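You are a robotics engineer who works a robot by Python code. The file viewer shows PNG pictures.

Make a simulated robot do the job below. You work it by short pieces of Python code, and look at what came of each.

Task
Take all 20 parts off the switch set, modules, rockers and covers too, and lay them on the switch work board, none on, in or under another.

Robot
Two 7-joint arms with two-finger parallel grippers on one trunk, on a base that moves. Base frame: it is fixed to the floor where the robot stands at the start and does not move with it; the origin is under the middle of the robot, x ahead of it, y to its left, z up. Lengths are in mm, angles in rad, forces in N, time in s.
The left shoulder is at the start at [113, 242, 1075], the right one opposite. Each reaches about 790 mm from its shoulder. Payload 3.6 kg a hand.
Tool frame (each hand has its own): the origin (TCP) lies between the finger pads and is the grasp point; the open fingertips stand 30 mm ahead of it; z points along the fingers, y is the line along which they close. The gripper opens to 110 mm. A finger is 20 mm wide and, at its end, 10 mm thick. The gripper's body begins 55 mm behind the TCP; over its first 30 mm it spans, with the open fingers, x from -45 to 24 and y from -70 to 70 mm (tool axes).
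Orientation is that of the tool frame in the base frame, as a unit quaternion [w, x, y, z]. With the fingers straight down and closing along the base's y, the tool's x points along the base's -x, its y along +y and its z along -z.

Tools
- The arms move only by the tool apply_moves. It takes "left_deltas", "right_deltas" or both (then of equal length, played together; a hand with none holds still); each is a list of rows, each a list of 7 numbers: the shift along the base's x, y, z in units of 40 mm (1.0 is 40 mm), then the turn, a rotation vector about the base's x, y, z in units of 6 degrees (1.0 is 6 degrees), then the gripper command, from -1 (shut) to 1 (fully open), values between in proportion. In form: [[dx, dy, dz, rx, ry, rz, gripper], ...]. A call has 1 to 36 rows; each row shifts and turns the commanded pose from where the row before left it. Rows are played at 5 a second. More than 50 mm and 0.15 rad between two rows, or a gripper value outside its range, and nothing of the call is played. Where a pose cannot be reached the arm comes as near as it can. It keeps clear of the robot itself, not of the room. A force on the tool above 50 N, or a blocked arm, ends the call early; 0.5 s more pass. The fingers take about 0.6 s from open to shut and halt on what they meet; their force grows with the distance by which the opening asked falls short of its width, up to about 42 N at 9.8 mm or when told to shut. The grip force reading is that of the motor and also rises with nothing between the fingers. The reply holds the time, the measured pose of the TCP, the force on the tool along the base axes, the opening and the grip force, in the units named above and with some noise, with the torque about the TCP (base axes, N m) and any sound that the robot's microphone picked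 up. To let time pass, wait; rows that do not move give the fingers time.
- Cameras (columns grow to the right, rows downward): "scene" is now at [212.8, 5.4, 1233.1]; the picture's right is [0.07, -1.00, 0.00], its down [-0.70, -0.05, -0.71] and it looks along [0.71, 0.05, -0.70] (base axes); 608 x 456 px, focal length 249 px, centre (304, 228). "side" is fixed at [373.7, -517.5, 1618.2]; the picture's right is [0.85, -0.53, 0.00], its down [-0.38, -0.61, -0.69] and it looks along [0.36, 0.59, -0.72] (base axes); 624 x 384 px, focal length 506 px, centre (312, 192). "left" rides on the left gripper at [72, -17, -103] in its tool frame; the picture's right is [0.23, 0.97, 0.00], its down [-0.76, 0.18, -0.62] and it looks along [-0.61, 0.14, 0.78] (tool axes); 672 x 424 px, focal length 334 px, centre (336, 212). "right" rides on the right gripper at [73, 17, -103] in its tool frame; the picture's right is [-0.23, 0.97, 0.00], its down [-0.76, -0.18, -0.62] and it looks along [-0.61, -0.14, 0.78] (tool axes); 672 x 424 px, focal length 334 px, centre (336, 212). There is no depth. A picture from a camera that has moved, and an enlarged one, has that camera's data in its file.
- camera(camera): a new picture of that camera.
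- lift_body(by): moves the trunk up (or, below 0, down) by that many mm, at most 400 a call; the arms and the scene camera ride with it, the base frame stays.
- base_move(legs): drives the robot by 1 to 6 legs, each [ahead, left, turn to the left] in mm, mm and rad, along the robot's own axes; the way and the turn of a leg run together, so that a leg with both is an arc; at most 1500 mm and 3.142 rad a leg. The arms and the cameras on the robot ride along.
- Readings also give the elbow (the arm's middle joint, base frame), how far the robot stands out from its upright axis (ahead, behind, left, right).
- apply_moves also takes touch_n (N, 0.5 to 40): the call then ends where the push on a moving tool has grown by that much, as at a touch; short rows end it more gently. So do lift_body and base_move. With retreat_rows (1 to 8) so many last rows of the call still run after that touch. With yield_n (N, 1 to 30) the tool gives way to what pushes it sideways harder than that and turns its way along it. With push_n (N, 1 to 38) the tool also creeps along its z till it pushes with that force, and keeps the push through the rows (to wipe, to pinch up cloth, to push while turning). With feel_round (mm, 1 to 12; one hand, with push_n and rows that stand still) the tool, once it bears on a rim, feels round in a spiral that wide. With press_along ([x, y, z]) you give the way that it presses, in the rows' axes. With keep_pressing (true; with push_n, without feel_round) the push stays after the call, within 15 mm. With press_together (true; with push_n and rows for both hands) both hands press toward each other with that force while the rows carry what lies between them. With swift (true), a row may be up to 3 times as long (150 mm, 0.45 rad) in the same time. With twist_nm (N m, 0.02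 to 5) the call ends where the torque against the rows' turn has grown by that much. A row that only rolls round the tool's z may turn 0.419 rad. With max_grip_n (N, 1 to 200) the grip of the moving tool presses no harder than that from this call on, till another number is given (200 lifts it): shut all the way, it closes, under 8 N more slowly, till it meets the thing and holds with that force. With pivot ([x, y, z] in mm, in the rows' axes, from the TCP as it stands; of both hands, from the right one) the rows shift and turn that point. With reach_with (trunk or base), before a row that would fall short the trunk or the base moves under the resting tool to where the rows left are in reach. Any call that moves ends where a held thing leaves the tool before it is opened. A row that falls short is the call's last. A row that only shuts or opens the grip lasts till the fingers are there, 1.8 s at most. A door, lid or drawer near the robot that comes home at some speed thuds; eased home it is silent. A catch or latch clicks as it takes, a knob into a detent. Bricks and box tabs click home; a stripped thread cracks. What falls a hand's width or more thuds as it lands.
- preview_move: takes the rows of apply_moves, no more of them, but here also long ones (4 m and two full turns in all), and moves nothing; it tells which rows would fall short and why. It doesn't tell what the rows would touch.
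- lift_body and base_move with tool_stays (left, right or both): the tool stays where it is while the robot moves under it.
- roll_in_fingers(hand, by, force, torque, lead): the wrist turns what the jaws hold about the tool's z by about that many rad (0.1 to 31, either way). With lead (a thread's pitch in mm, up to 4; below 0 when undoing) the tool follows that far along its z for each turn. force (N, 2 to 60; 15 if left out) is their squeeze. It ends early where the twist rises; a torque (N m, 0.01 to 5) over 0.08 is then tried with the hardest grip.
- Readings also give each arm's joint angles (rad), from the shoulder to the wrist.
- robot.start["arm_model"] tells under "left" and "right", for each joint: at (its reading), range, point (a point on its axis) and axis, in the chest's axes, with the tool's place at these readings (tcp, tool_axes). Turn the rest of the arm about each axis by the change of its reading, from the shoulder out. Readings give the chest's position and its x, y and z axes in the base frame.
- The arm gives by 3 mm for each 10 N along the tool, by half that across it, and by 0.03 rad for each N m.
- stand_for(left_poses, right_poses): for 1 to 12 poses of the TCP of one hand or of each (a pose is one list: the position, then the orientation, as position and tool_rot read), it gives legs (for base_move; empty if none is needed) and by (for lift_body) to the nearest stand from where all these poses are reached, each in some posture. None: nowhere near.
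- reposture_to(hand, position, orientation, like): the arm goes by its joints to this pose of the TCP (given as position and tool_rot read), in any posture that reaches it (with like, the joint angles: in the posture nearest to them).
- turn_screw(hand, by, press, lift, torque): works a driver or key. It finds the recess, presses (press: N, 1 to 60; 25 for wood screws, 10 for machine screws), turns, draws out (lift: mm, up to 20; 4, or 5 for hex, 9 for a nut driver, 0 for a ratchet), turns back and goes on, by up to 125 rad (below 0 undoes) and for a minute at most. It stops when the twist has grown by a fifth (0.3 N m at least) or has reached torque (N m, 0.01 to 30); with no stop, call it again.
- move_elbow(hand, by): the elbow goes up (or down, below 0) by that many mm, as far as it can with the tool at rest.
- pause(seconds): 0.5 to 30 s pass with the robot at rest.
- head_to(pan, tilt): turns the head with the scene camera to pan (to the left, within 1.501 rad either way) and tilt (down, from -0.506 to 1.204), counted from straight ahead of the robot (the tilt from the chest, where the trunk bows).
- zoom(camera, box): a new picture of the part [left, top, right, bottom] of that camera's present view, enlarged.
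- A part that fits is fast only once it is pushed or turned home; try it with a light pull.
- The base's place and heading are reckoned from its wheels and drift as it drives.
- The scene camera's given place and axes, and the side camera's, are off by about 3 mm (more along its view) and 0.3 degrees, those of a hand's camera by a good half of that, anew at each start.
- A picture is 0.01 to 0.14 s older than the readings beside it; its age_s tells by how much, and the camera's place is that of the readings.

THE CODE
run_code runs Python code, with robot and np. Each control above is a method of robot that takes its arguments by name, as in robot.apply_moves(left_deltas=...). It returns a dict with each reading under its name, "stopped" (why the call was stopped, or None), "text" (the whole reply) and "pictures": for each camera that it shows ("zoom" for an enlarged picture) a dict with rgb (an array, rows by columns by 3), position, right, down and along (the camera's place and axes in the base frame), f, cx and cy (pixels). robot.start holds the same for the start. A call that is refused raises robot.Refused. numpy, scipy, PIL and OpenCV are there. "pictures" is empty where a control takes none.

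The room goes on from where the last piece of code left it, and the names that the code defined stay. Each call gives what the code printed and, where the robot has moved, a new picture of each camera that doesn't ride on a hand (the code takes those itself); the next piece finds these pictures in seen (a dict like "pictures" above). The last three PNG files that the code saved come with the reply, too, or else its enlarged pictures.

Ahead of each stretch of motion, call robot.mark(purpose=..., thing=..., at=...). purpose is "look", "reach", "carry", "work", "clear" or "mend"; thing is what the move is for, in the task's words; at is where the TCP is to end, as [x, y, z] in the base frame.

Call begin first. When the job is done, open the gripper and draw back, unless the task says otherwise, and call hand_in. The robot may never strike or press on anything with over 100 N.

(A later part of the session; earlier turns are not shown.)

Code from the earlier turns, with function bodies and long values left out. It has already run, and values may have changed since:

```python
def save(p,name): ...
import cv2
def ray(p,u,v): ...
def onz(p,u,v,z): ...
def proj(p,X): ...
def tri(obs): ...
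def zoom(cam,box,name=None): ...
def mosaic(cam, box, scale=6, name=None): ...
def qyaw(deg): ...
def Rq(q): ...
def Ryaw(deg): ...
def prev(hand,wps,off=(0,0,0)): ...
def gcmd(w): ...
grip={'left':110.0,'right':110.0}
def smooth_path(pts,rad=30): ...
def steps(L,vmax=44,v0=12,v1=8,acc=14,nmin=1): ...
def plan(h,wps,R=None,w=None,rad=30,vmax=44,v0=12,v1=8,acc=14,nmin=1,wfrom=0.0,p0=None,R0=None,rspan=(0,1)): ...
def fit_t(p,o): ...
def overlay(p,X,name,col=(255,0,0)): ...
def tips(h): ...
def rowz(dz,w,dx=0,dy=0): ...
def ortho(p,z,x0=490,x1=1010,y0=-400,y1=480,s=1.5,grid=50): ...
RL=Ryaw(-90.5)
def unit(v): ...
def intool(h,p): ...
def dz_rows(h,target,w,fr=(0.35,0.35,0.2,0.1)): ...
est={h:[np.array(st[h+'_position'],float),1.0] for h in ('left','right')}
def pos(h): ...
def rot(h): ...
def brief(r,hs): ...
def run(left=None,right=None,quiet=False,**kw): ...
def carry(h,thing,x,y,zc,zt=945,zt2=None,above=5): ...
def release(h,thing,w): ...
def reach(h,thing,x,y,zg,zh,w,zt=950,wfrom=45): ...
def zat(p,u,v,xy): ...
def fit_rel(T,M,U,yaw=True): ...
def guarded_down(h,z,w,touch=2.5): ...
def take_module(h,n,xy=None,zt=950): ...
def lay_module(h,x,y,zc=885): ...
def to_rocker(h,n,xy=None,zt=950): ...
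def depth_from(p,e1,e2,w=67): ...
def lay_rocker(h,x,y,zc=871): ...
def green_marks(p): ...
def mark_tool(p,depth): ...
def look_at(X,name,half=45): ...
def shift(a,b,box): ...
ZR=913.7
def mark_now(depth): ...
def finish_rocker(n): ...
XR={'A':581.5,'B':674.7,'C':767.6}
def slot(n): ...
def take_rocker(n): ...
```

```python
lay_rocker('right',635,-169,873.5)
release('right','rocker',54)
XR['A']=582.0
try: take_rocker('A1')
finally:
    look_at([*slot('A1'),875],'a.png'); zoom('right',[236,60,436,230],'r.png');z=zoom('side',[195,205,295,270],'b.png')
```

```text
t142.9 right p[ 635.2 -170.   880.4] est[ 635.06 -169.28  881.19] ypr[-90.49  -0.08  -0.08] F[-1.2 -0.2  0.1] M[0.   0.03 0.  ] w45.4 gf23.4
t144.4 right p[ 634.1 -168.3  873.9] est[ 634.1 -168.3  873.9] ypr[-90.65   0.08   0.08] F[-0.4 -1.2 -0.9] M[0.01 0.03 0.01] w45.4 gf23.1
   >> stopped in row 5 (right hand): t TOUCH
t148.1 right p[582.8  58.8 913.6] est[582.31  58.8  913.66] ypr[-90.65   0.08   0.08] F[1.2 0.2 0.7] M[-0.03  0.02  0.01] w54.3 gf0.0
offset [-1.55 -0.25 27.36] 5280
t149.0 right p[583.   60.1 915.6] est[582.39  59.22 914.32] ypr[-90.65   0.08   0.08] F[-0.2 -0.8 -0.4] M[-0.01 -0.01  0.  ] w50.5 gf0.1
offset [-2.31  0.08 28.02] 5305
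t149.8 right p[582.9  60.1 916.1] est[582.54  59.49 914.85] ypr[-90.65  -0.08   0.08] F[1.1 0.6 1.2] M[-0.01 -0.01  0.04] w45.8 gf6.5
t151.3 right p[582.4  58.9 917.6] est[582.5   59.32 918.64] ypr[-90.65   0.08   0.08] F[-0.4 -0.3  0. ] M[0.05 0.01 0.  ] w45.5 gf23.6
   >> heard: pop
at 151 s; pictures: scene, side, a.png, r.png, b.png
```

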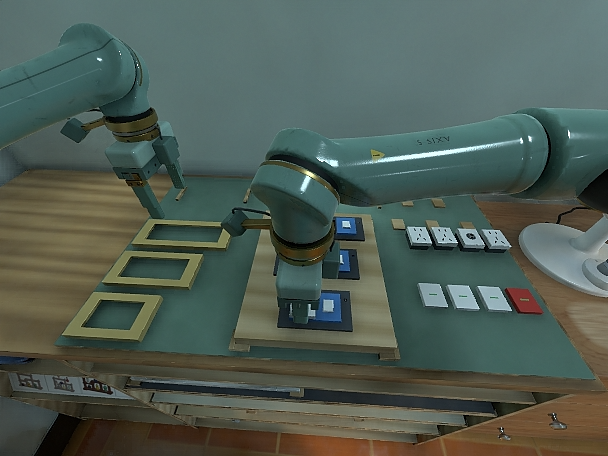

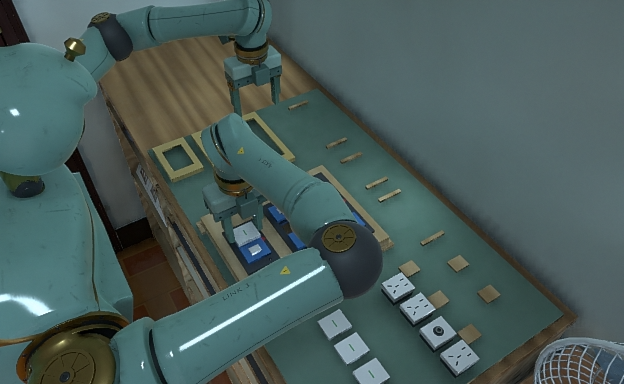

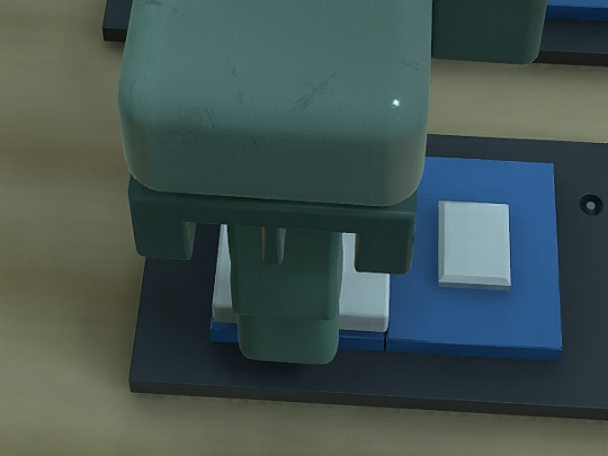

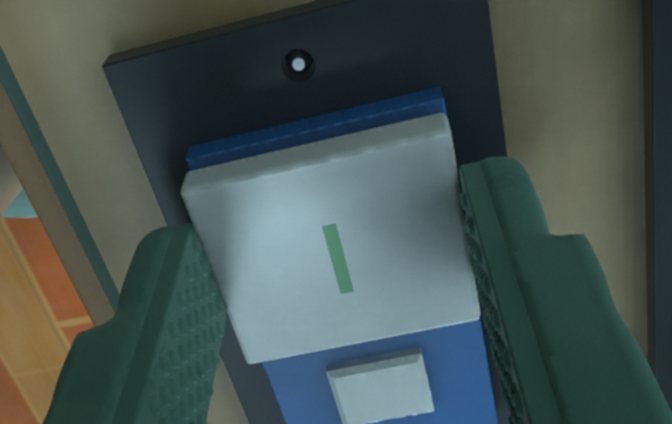

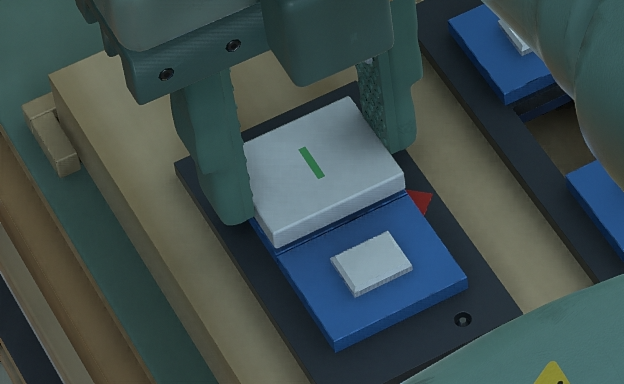

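```python
lay_rocker('right',635,-115.5,874)
release('right','rocker',54)
XR={'A':582.2,'B':674.8,'C':767.6}
def slot(n): 
    k={'A':2,'B':3,'C':4}[n[0]];i=int(n[1]);return XR[n[0]],38.5+((k+1)/2-i)*40
for n,(x,y) in (('C4',(764,-118)),('B3',(696,-295))):
    print('---',n)
    take_module('right',n,zt=945); lay_module('right',x,y)
    release('right','module',53)
z=zoom('scene',[240,195,420,345],'a.png')
```

```text
t153.8 right p[ 635.8 -116.6  881. ] est[ 635.22 -115.81  881.72] ypr[-90.65   0.08   0.08] F[-0.8  0.3 -0.4] M[ 0.01  0.03 -0.05] w45.5 gf23.2
t155.2 right p[ 635.2 -115.6  874.7] est[ 635.2 -115.6  874.7] ypr[-90.65  -0.08   0.08] F[ 0.3 -0.7  1.3] M[ 0.02  0.03 -0.01] w45.5 gf23.3
   >> stopped in row 5 (right hand): t TOUCH
--- C4
t158.2 right p[766.5 -21.4 920.8] est[767.18 -21.46 920.92] ypr[-90.65   0.08   0.08] F[-1.   0.  -0.2] M[-0.03 -0.01  0.02] w54.2 gf0.1
t160.0 right p[766.6 -20.9 902.3] est[766.6 -20.9 902.3] ypr[-90.65   0.08   0.08] F[-0.2  0.5  0.5] M[-0.01  0.03 -0.01] w54.2 gf0.0
   >> stopped in row 7 (right hand): t TOUCH
t161.2 right p[766.7 -20.9 902.2] est[766.65 -20.9  902.58] ypr[-90.65   0.08   0.08] F[1.  0.4 0.3] M[ 0.04 -0.03  0.01] w45.0 gf23.9
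t162.1 right p[767.1 -22.9 911.4] est[766.82 -21.67 911.51] ypr[-90.49   0.    -0.16] F[ 0.  -2.  -1.3] M[-0.1  -0.01  0.05] w45.0 gf23.7
   >> heard: pop
t164.5 right p[ 764.2 -117.9  893.5] est[ 764.07 -117.97  892.49] ypr[-90.65   0.24   0.08] F[ 0.5 -0.1 -0.2] M[-0.01 -0.02 -0.01] w45.0 gf24.2
t166.0 right p[ 763.8 -118.5  885. ] est[ 763.8 -118.5  885. ] ypr[-90.65   0.24   0.08] F[-0.2 -0.6  0. ] M[ 0.02  0.   -0.02] w45.0 gf23.9
   >> stopped in row 5 (right hand): t TOUCH
--- B3
t169.0 right p[674.3   0.  918.7] est[674.61  -0.92 920.12] ypr[-90.16  -0.08  -0.08] F[0.4 0.  0.3] M[-0.04  0.02 -0.02] w52.9 gf0.1
t170.7 right p[673.4  -0.4 901.8] est[673.4  -0.4 901.8] ypr[-90.16  -0.08  -0.08] F[1.  0.6 0.3] M[-0.02  0.03  0.04] w52.9 gf0.1
   >> stopped in row 6 (right hand): t TOUCH
t171.7 right p[673.7  -0.8 903.4] est[673.56  -0.61 902.97] ypr[-90.16  -0.08  -0.08] F[ 1.5  0.9 -0.6] M[ 0.01 -0.01 -0.01] w45.0 gf24.8
t172.7 right p[675.1  -1.2 911.2] est[674.15  -0.84 911.68] ypr[-90.24   0.16  -0.16] F[-0.8  0.2  0.4] M[-0.01  0.04  0.  ] w45.0 gf24.8
   >> heard: pop
t175.8 right p[ 695.3 -296.   892.2] est[ 695.77 -295.33  892.07] ypr[-90.24   0.16  -0.16] F[-0.5  0.5 -0.3] M[-0.03  0.02  0.01] w45.0 gf24.9
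t177.3 right p[ 696.2 -296.   884.6] est[ 696.2 -296.   884.6] ypr[-90.32  -0.08  -0.08] F[-0.2 -0.7 -0.2] M[ 0.01 -0.01  0.01] w45.0 gf24.5
   >> stopped in row 5 (right hand): t TOUCH
at 178 s; pictures: scene, side, a.png
```

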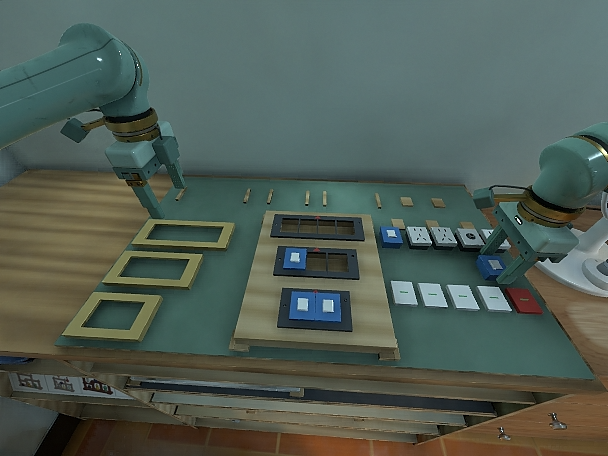

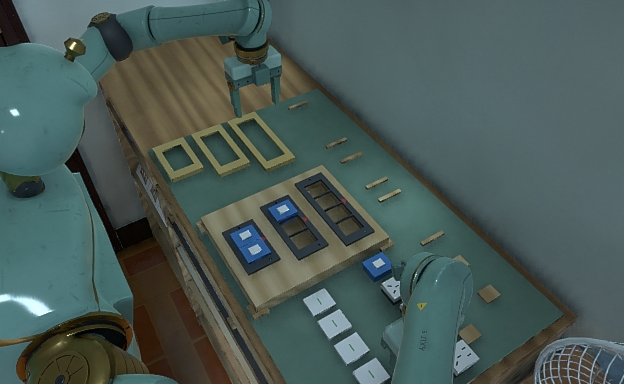

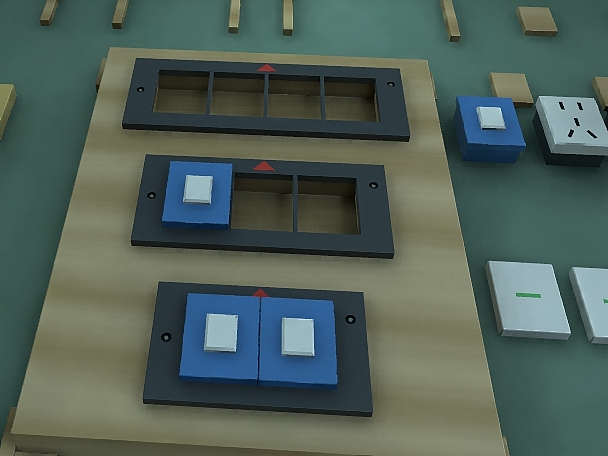

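```python
for n,(x,y) in (('B1',(696,-237)),('A2',(696,-179)),('A1',(696,-121))):
    print('---',n)
    take_module('right',n,zt=945); lay_module('right',x,y)
    release('right','module',53)
S7=mosaic('scene',[255,205,375,340],8,'s3.png')
```

```text
--- B1
t181.2 right p[674.9  77.2 920.3] est[674.84  78.   920.73] ypr[-90.32   0.08  -0.08] F[-0.2  0.3  0. ] M[0.02 0.01 0.02] w54.4 gf0.2
t182.9 right p[675.   78.8 904. ] est[675.   78.8 904. ] ypr[-90.32   0.08  -0.08] F[ 0.1  0.3 -0.1] M[ 0.01 -0.01 -0.01] w54.4 gf0.0
   >> stopped in row 6 (right hand): t TOUCH
t183.9 right p[674.5  78.9 903.8] est[674.74  78.85 904.23] ypr[-90.4    0.08   0.08] F[-1.2 -0.3  0.9] M[0.05 0.21 0.26] w45.0 gf22.5
t184.9 right p[674.8  79.7 912.9] est[674.76  79.18 913.1 ] ypr[-90.32   0.16  -0.16] F[-1.  -2.3 -1.4] M[-0.07  0.04  0.07] w45.0 gf23.1
   >> heard: pop
t188.2 right p[ 697.8 -239.   890.3] est[ 696.27 -237.3   891.75] ypr[-90.32  -0.16  -0.  ] F[ 0.2  0.  -1.2] M[ 0.01  0.   -0.02] w45.0 gf22.7
t189.6 right p[ 695.1 -237.2  885.2] est[ 695.1 -237.2  885.2] ypr[-90.32  -0.16  -0.  ] F[-1.1 -0.2  0.1] M[ 0.02 -0.01 -0.05] w45.0 gf22.9
   >> stopped in row 4 (right hand): t TOUCH
--- A2
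t192.8 right p[583.3  20.8 919. ] est[582.37  18.84 920.7 ] ypr[-90.49  -0.32  -0.  ] F[-0.1  0.2 -0.5] M[0.   0.   0.01] w53.0 gf0.1
t194.5 right p[583.1  19.6 902.9] est[583.1  19.6 902.9] ypr[-90.32  -0.16  -0.  ] F[0.3 0.3 1.1] M[-0.01  0.05  0.01] w53.1 gf0.4
   >> stopped in row 6 (right hand): t TOUCH
t195.3 right p[584.1  19.  904. ] est[583.62  19.29 903.81] ypr[-90.32  -0.08   0.08] F[-1.5  0.1  0.1] M[-0.01  0.08  0.02] w45.1 gf24.7
   >> heard: pop
t196.3 right p[583.6  19.6 911.8] est[583.61  19.41 912.42] ypr[-90.32  -0.08   0.08] F[-1.6  0.2 -0.6] M[0.03 0.1  0.01] w45.1 gf24.4
t199.3 right p[ 693.  -179.8  893. ] est[ 695.55 -179.12  892.15] ypr[-90.65  -0.16  -0.  ] F[ 0.2  0.6 -0.1] M[-0.01  0.01 -0.01] w45.1 gf24.5
t200.8 right p[ 695.9 -180.3  885.7] est[ 695.9 -180.3  885.7] ypr[-90.65   0.    -0.  ] F[0.3 0.3 0.3] M[ 0.01  0.01 -0.02] w45.1 gf24.9
   >> stopped in row 5 (right hand): t TOUCH
--- A1
t204.1 right p[580.9  58.2 920.9] est[581.7   58.38 920.96] ypr[-90.65   0.    -0.  ] F[-0.5  0.1 -0.5] M[ 0.   -0.03 -0.02] w52.9 gf0.1
t205.8 right p[581.4  59.2 903. ] est[581.4  59.2 903. ] ypr[-90.65   0.08  -0.08] F[ 0.4 -0.6  2.1] M[-0.03  0.09  0.03] w53.3 gf0.3
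   >> stopped in row 6 (right hand): t TOUCH
t206.8 right p[581.8  60.3 903.9] est[581.61  59.78 903.8 ] ypr[-90.65   0.08  -0.08] F[1.1 0.  0.6] M[-0.01  0.02  0.01] w45.3 gf24.7
t207.8 right p[581.8  60.5 913.2] est[581.68  60.05 912.96] ypr[-90.65   0.    -0.16] F[-0.8 -0.4  0. ] M[-0.02  0.   -0.04] w45.3 gf24.7
   >> heard: pop
t210.7 right p[ 694.6 -121.9  892.8] est[ 695.54 -121.29  892.26] ypr[-90.65   0.    -0.16] F[-0.4 -0.4 -0.5] M[ 0.03 -0.04 -0.01] w45.3 gf24.3
t212.1 right p[ 696.2 -121.7  884.6] est[ 696.2 -121.7  884.6] ypr[-90.65   0.    -0.16] F[-0.1  0.1  0.1] M[0.01 0.02 0.  ] w45.3 gf24.9
   >> stopped in row 5 (right hand): t TOUCH
at 213 s; pictures: scene, side, s3.png
```

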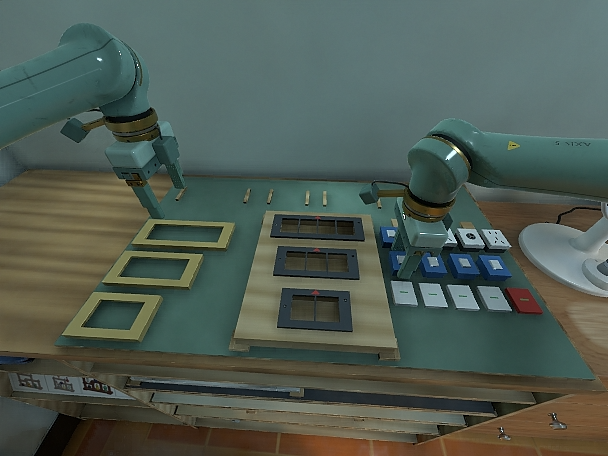

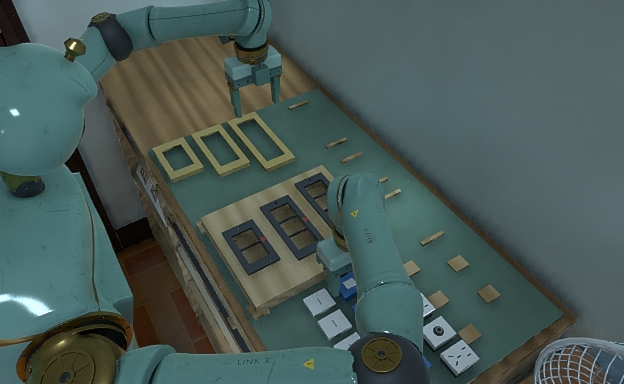

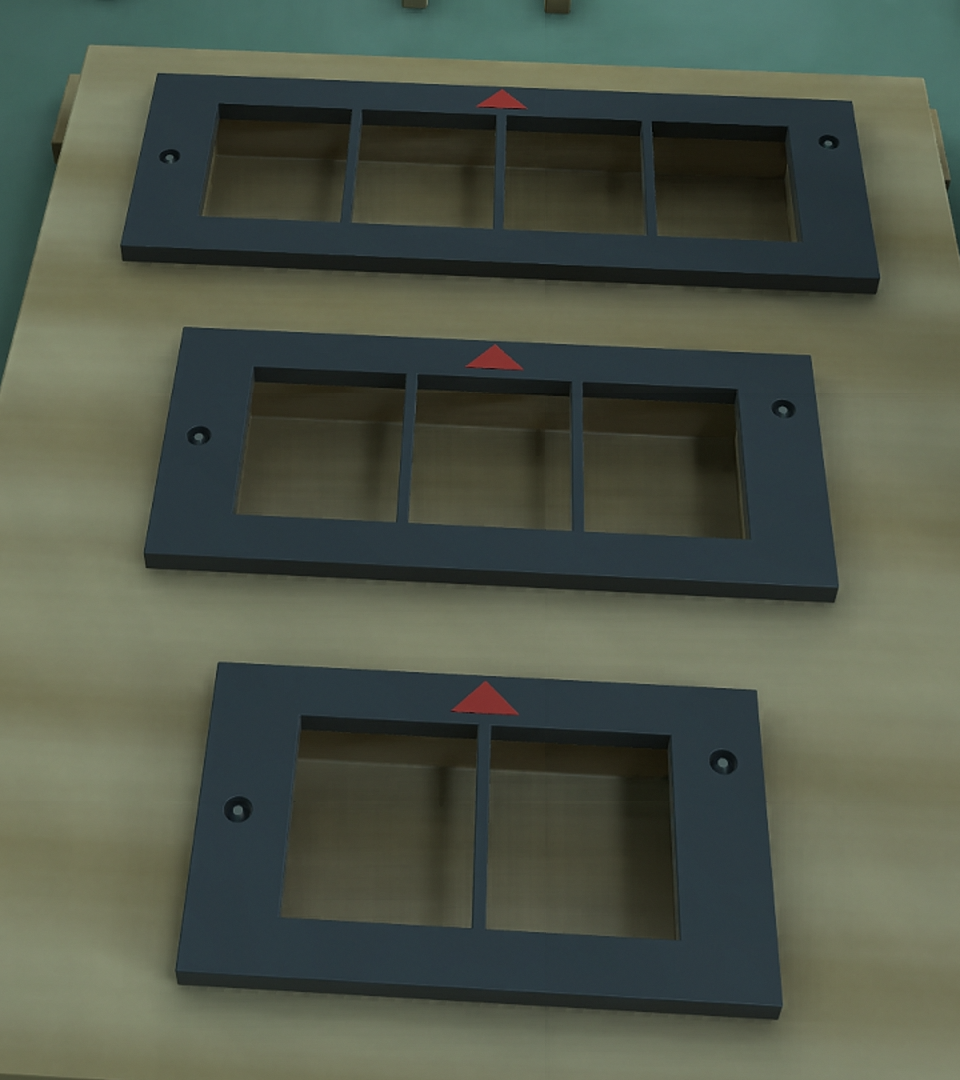

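```python
def grip_frame(h,x,y,reach_=True):
    if reach_:
        r=reach(h,'frame',x,y,897,912,77,zt=940,wfrom=30); assert not r['stopped']
    r=guarded_down(h,891.5,77)
    assert r['stopped'] and abs(r[h+'_position'][2]-896.5)<3,'height'
    r=run(**{h:[rowz(0.6,0),rowz(0,0)]},max_grip_n=200); assert 63<r[h+'_grip_width']<69
    robot.mark(purpose='work',thing='frame',at=[x,y,903])
    r=run(**{h:[rowz(1.2,0),rowz(1.3,0),rowz(1.5,0),rowz(1.5,0)]},touch_n=14)
    return r
try: grip_frame('right',767.3,38.3)
finally:
    z=zoom('scene',[240,185,400,305],'a.png');save(robot.camera(camera='right')['pictures']['right'],'r.png');z=zoom('side',[260,150,420,270],'b.png')
```

```text
t214.9 right p[767.2  36.4 913.8] est[767.26  37.57 912.69] ypr[-90.65   0.16  -0.16] F[-0.3 -1.   0.4] M[ 0.02  0.01 -0.01] w77.3 gf0.1
t216.6 right p[765.2  37.6 897. ] est[765.2  37.6 897. ] ypr[-90.65   0.16  -0.16] F[-0.3  0.6  0.7] M[ 0.02 -0.03 -0.02] w77.3 gf0.0
   >> stopped in row 6 (right hand): t TOUCH
t217.6 right p[765.   37.7 896.9] est[765.1   37.65 897.23] ypr[-90.73   0.16   0.  ] F[-1.1  0.5  0.5] M[-0.06  0.24 -0.36] w64.8 gf41.9
t218.8 right p[767.7  38.7 904.6] est[765.49  37.81 903.01] ypr[-90.16  -0.41  -0.08] F[-0.6  0.1 -0.6] M[ 0.01 -0.01  0.01] w64.8 gf41.7
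   >> heard: pop
at 219 s; pictures: scene, side, a.png, r.png, b.png
```

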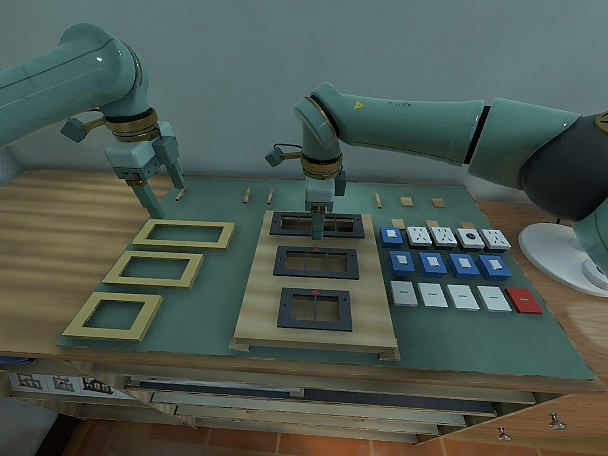

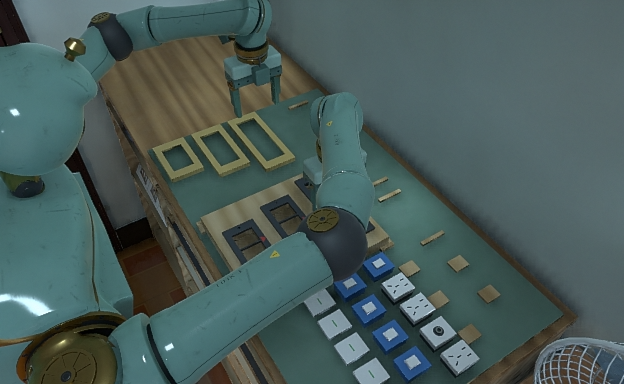

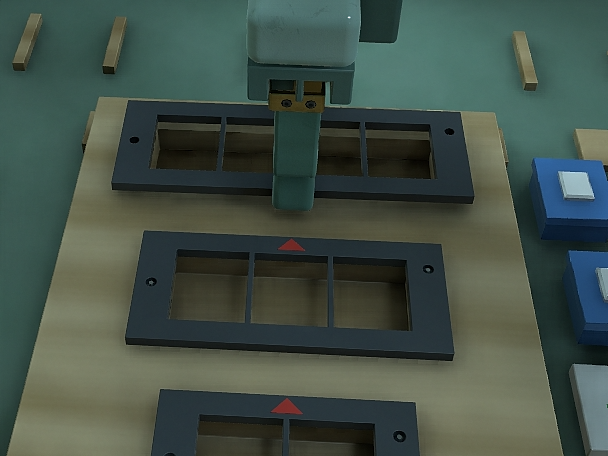

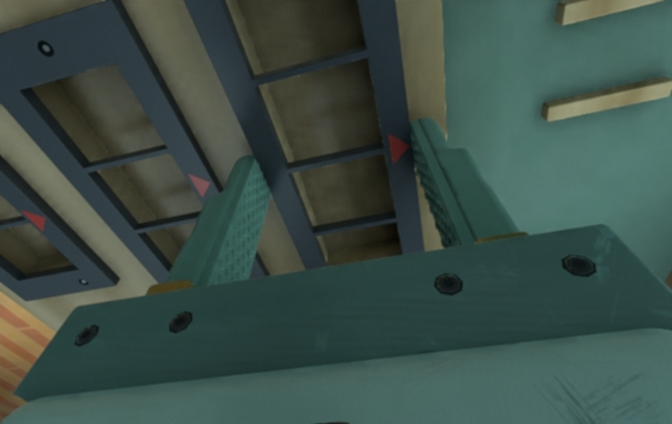

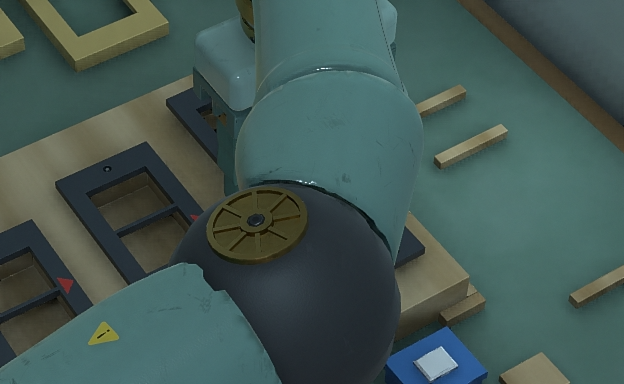

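```python
p=pos('right')
print(robot.preview_move(right_deltas=plan('right',[(p[0],p[1],945),(558,-222,930),(558,-222,868)],R=RL))['text'])
r=carry('right','frame',558,-222,870,zt=945,zt2=930,above=7.5)
z=mosaic('scene',[370,200,608,400],4,'a.png');save(robot.camera(camera='right')['pictures']['right'],'r.png')
S8=mosaic('scene',[40,165,300,365],4,'b.png')
```

```text
every row is in reach
t221.8 right p[ 558.  -224.9  878.3] est[ 558.   -222.44  877.62] ypr[-90.32  -0.24   0.08] F[-1.  -0.4 -1.2] M[ 0.02 -0.02  0.02] w64.8 gf41.8
t223.3 right p[ 559.9 -222.3  868.8] est[ 559.9 -222.3  868.8] ypr[-90.32  -0.24   0.08] F[ 0.   0.4 -0.2] M[ 0.    0.02 -0.01] w64.8 gf41.8
   >> stopped in row 5 (right hand): t TOUCH
at 223 s; pictures: scene, side, a.png, r.png, b.png
```

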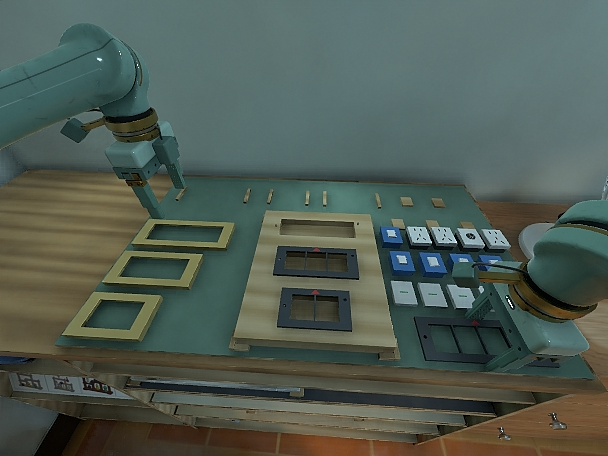

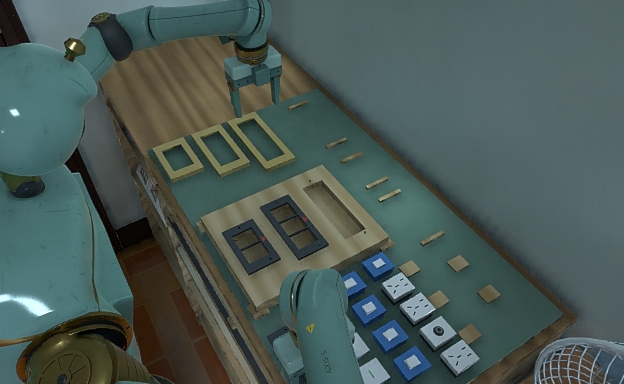

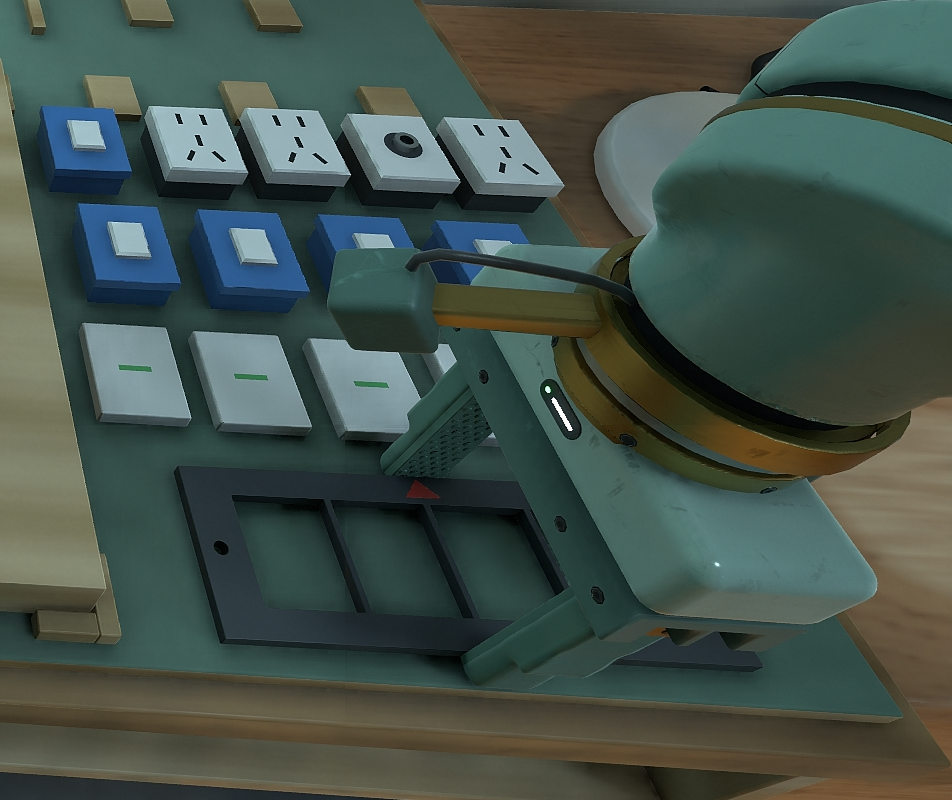

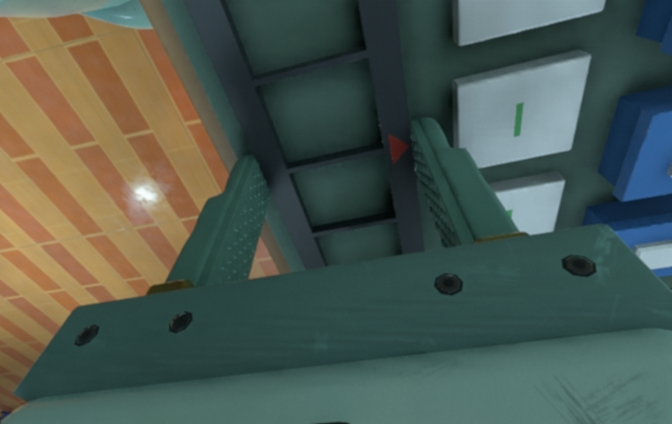

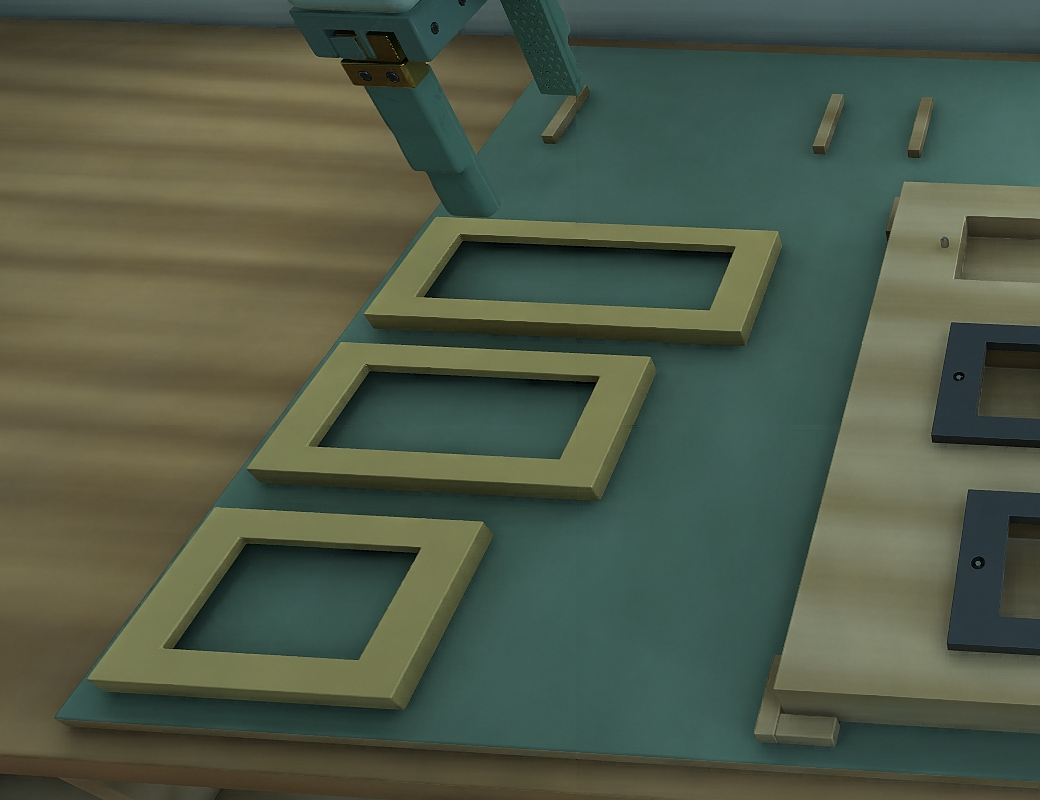

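```python
for k,a,z_ in (('A NR',(403,699),841),('A FR',(490,521),841),('A NL',(88,680),841),('A FL',(215,508),841),('B NR',(599,487),841),('C FR',(780,232),841),('C FL',(438,217),841),('C NR',(746,332),841),('stop L',(755,734),838),('stop L far',(773,656),838),('s1',(549,143),830),('s2',(819,154),830),('mat NL',(55,716),830)):
    print(k,onz(S8,*a,z_))
pl=pos('left');print(pl)
print(prev('left',[((675.5,37,950),RL),((675.5,37,896),RL),((675.5,37,945),RL),((839,312,930),RL),((839,312,866),RL),((839,312,935),RL),((582.5,37,945),RL),((582.5,37,896),RL),((582.5,37,935),RL),((568,235,925),RL),((568,235,866),RL)]))
```

```text
A NR [523.52 306.96 841.  ]
A FR [600.52 309.82 841.  ]
A NL [522.17 433.96 841.  ]
A FL [598.48 435.35 841.  ]
B NR [620.66 268.62 841.  ]
C FR [792.35 231.41 841.  ]
C FL [791.34 434.12 841.  ]
C NR [716.46 228.93 841.  ]
stop L [521.07 168.52 838.  ]
stop L far [551.   169.79 838.  ]
s1 [876.67 409.26 830.  ]
s2 [877.41 231.01 830.  ]
mat NL [511.73 447.11 830.  ]
[749.78 322.45 965.5 ]
every row is in reach
at 223 s; pictures: scene, side
```

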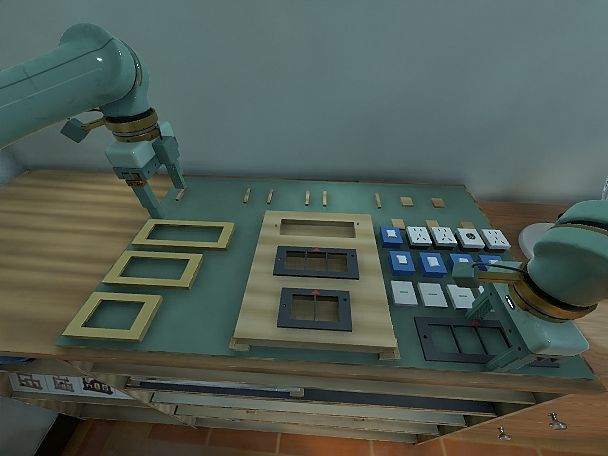

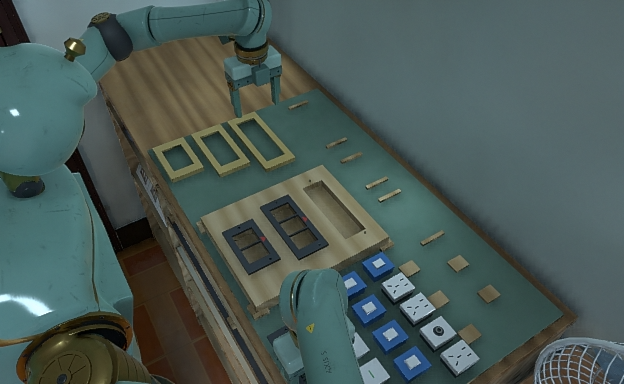

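```python
release('right','frame',72)
pr=pos('right')
robot.mark(purpose='reach',thing='frame',at=[675.5,36.5,897])
ll=plan('left',[(675.5,36.5,950),(675.5,36.5,912)],R=RL,rad=35,w=77,v1=6)
rr=plan('right',[(pr[0],pr[1],930),(pr[0]+10,pr[1]-30,1010)],R=RL,v0=8,w=110,wfrom=60,vmax=25)
print(robot.preview_move(left_deltas=ll,right_deltas=rr+[[0,0,0,0,0,0,1]]*(len(ll)-len(rr)))['text'])
r=run(left=ll,right=rr);assert not r['stopped']
try: grip_frame('left',675.5,36.5,False)
finally:
    z=zoom('scene',[240,205,400,325],'a.png');save(robot.camera(camera='left')['pictures']['left'],'r.png')
```

```text
every row is in reach
t226.4 left p[675.8  36.6 912.8] est[675.6   36.53 912.26] ypr[-90.49   0.    -0.  ] F[ 0.4 -0.9  0.6] M[-0.01  0.   -0.03] w77.8 gf0.1
t226.4 right p[ 569.7 -252.4 1009.9] est[ 569.73 -252.37 1009.96] ypr[-90.32   0.08   0.08] F[-0.1 -0.1 -0.3] M[-0.01  0.02 -0.04] w109.9 gf0.0
t228.0 left p[675.9  37.1 897.1] est[675.9  37.1 897.1] ypr[-90.49   0.    -0.  ] F[-0.1 -0.4  0.2] M[-0.02  0.    0.01] w77.8 gf0.0
   >> stopped in row 6 (left hand): th TOUCH
t229.0 left p[675.   36.4 899. ] est[675.43  36.73 898.38] ypr[-90.65   0.32   0.  ] F[-1.8  0.2  1. ] M[0.02 0.08 0.03] w64.7 gf41.3
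   >> heard: pop
t230.2 left p[676.7  36.8 902.1] est[675.92  36.76 903.2 ] ypr[-90.65   0.24  -0.08] F[-1.1 -1.   0.1] M[-0.05  0.06  0.01] w64.7 gf42.3
at 230 s; pictures: scene, side, a.png, r.png
```

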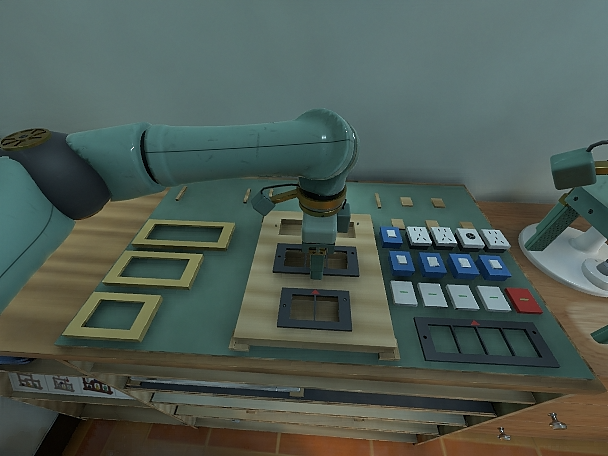

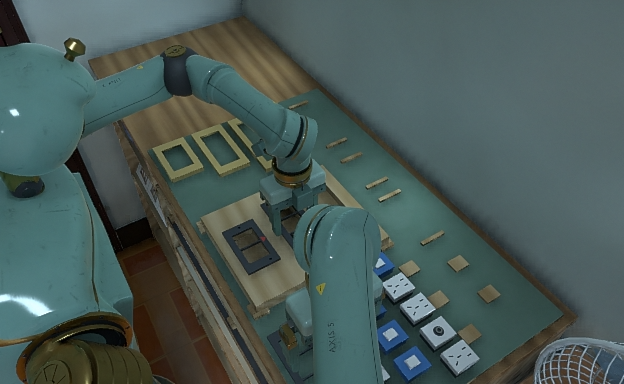

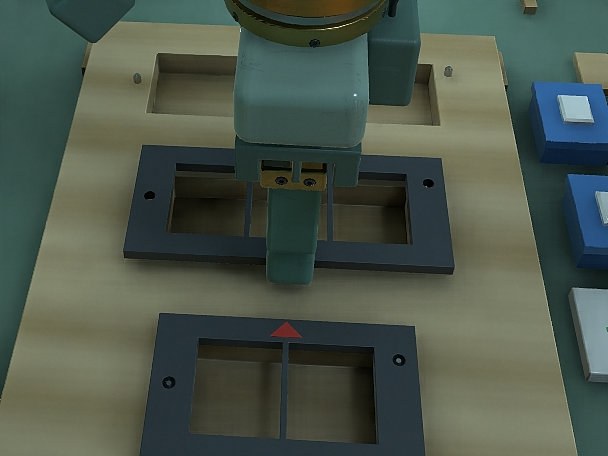

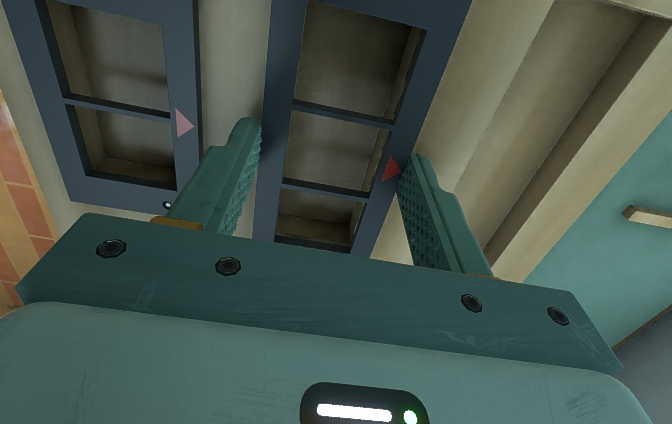

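```python
r=carry('left','frame',839,311,869.5,zt=945,zt2=930,above=7.5)
save(robot.camera(camera='left')['pictures']['left'],'r.png');z=zoom('side',[235,85,365,175],'b.png');z=zoom('scene',[140,165,270,255],'a.png')
```

```text
t232.9 left p[838.9 311.1 878.2] est[838.97 311.03 877.39] ypr[-90.57  -0.16  -0.  ] F[-0.5  0.1 -0.2] M[ 0.    0.   -0.03] w64.7 gf42.2
t234.4 left p[840.  310.2 869.6] est[840.  310.2 869.6] ypr[-90.57  -0.16  -0.  ] F[0.  0.4 0.5] M[ 0.03 -0.01 -0.03] w64.7 gf41.6
   >> stopped in row 5 (left hand): th TOUCH
at 234 s; pictures: scene, side, r.png, b.png, a.png
```

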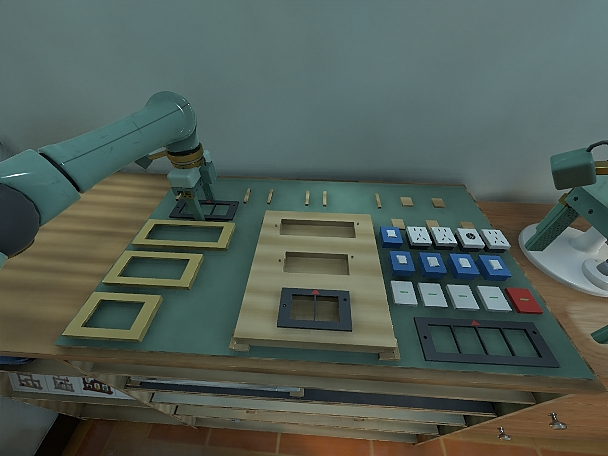

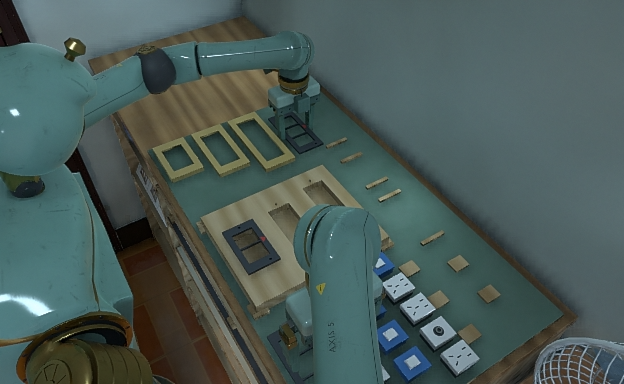

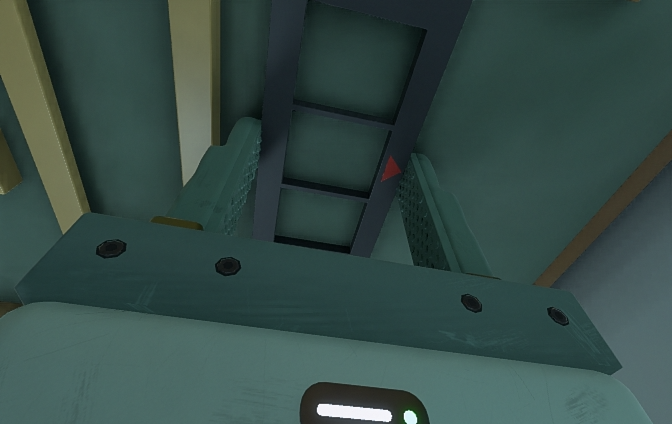

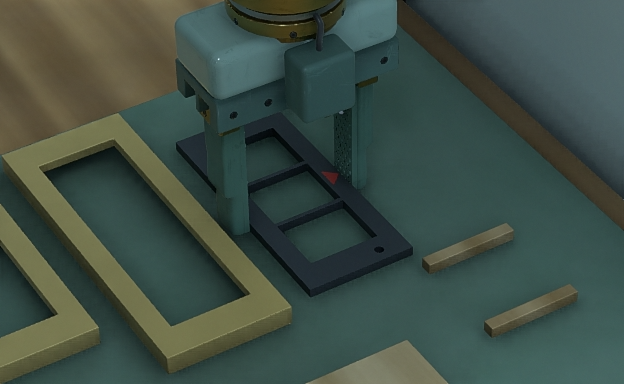

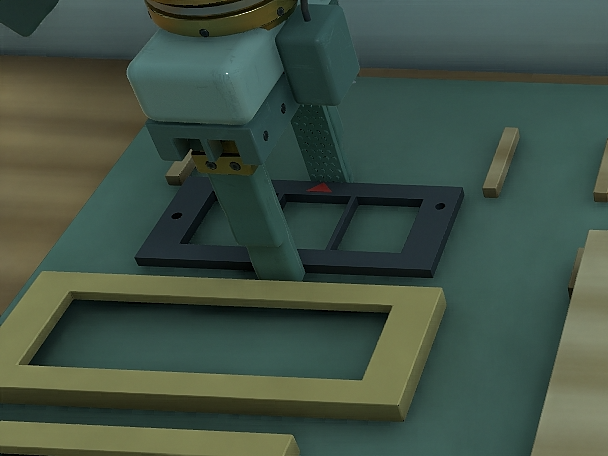

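```python
release('left','frame',72)
try: grip_frame('left',582.6,36.8)
finally:
    z=zoom('scene',[240,255,400,375],'a.png');save(robot.camera(camera='left')['pictures']['left'],'r.png')
```

```text
t238.3 left p[582.3  37.9 910.8] est[582.48  37.22 911.54] ypr[-90.49   0.    -0.  ] F[-0.4  0.7  0.2] M[ 0.01 -0.02  0.  ] w76.7 gf0.1
t239.9 left p[581.8  37.4 896.5] est[581.8  37.4 896.5] ypr[-90.49   0.    -0.  ] F[0.9 1.4 1.4] M[ 0.03  0.05 -0.01] w76.6 gf0.0
   >> stopped in row 5 (left hand): th TOUCH
t240.6 left p[582.9  37.  896.2] est[582.38  37.19 896.63] ypr[-90.49   0.    -0.  ] F[ 1.2  1.4 -0.5] M[-0.04  0.    0.03] w65.0 gf41.7
t242.0 left p[581.1  35.8 902.7] est[581.89  36.66 902.35] ypr[-90.49   0.    -0.  ] F[-0.9  0.8 -0.1] M[ 0.   -0.01  0.03] w65.0 gf42.1
   >> heard: pop
at 242 s; pictures: scene, side, a.png, r.png
```

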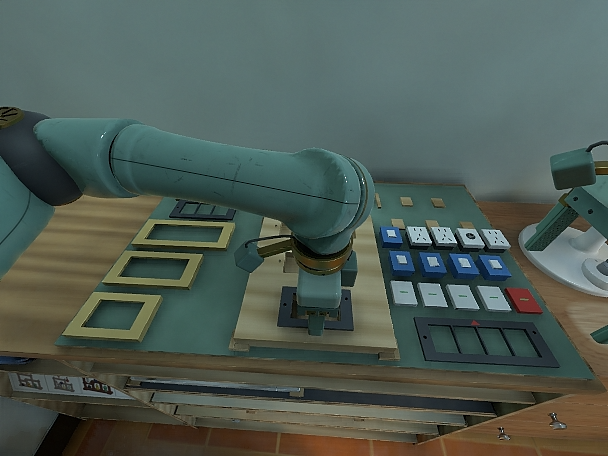

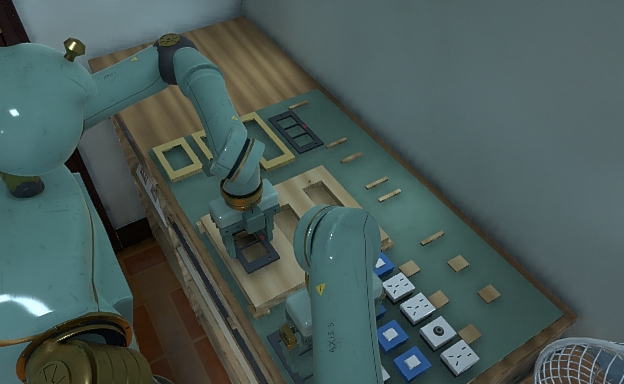

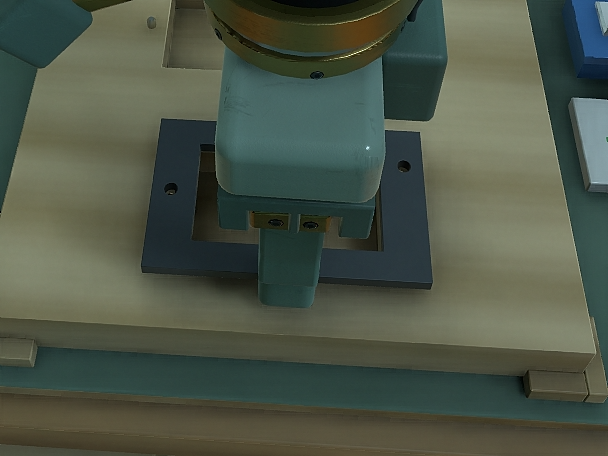

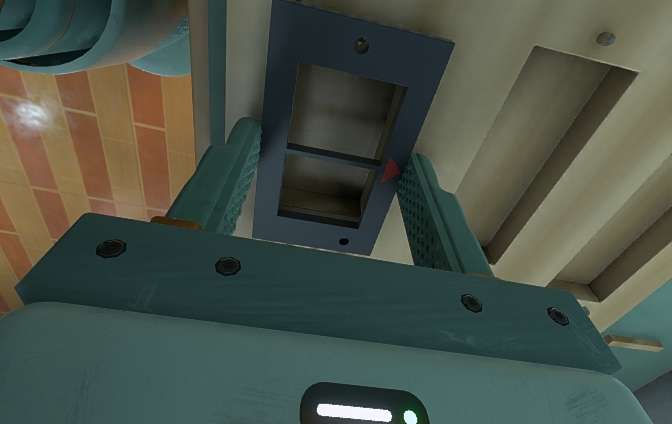

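```python
r=carry('left','frame',565,232.5,869,zt=940,zt2=935,above=7.5)
save(robot.camera(camera='left')['pictures']['left'],'r.png');z=zoom('side',[135,130,265,240],'b.png');z=zoom('scene',[110,255,260,368],'a.png')
```

```text
t244.3 left p[563.2 233.5 879.2] est[564.73 232.65 876.9 ] ypr[-90.49   0.    -0.  ] F[-0.5  0.8 -0.6] M[-0.01  0.04  0.02] w65.0 gf42.1
t245.9 left p[565.  233.  869.7] est[565.  233.  869.7] ypr[-90.49  -0.08   0.08] F[1.1 1.4 1.6] M[-0.09 -0.05  0.06] w65.0 gf41.6
   >> stopped in row 5 (left hand): th TOUCH
at 246 s; pictures: scene, side, r.png, b.png, a.png
```

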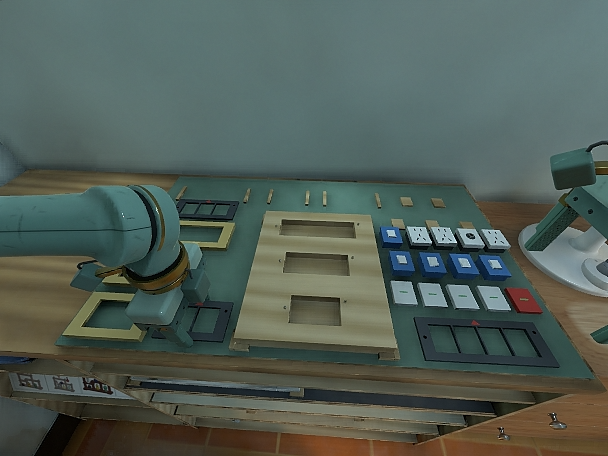

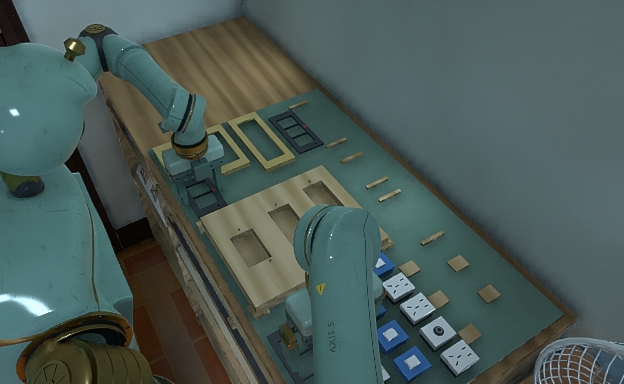

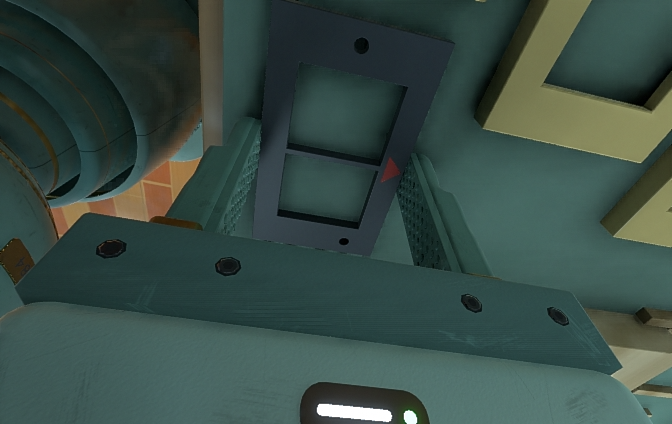

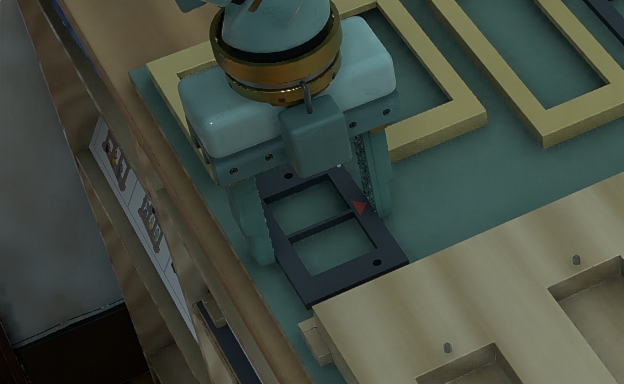

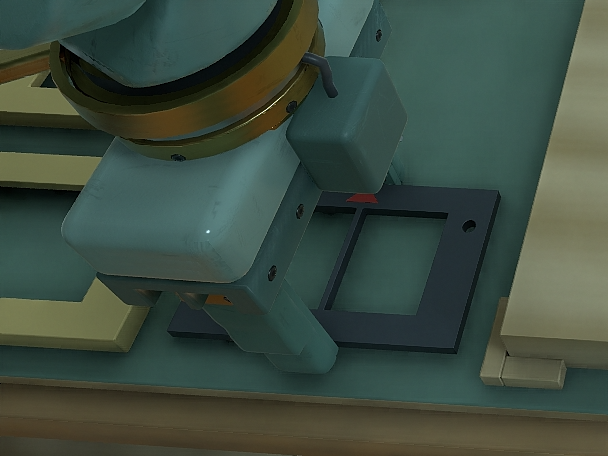

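```python
release('left','frame',75)
pl=pos('left')
robot.mark(purpose='clear',thing='frame',at=[575,330,1050])
ll=plan('left',[(pl[0],pl[1],950),(575,330,1050)],R=RL,v0=8,w=110,wfrom=50,vmax=38)
print(robot.preview_move(left_deltas=ll)['text'])
r=run(left=ll)
F1=mosaic('scene',[40,165,320,370],4,'a.png');F2=mosaic('scene',[320,165,608,395],4,'b.png');F3=mosaic('side',[135,80,624,384],2.6,'c.png')
```

```text
every row is in reach
t248.8 left p[ 575.5  331.4 1048.8] est[ 575.19  330.54 1049.54] ypr[-90.49   0.    -0.  ] F[ 0.5  1.2 -0.2] M[-0.02  0.   -0.02] w109.9 gf0.0
at 249 s; pictures: scene, side, a.png, b.png, c.png
```

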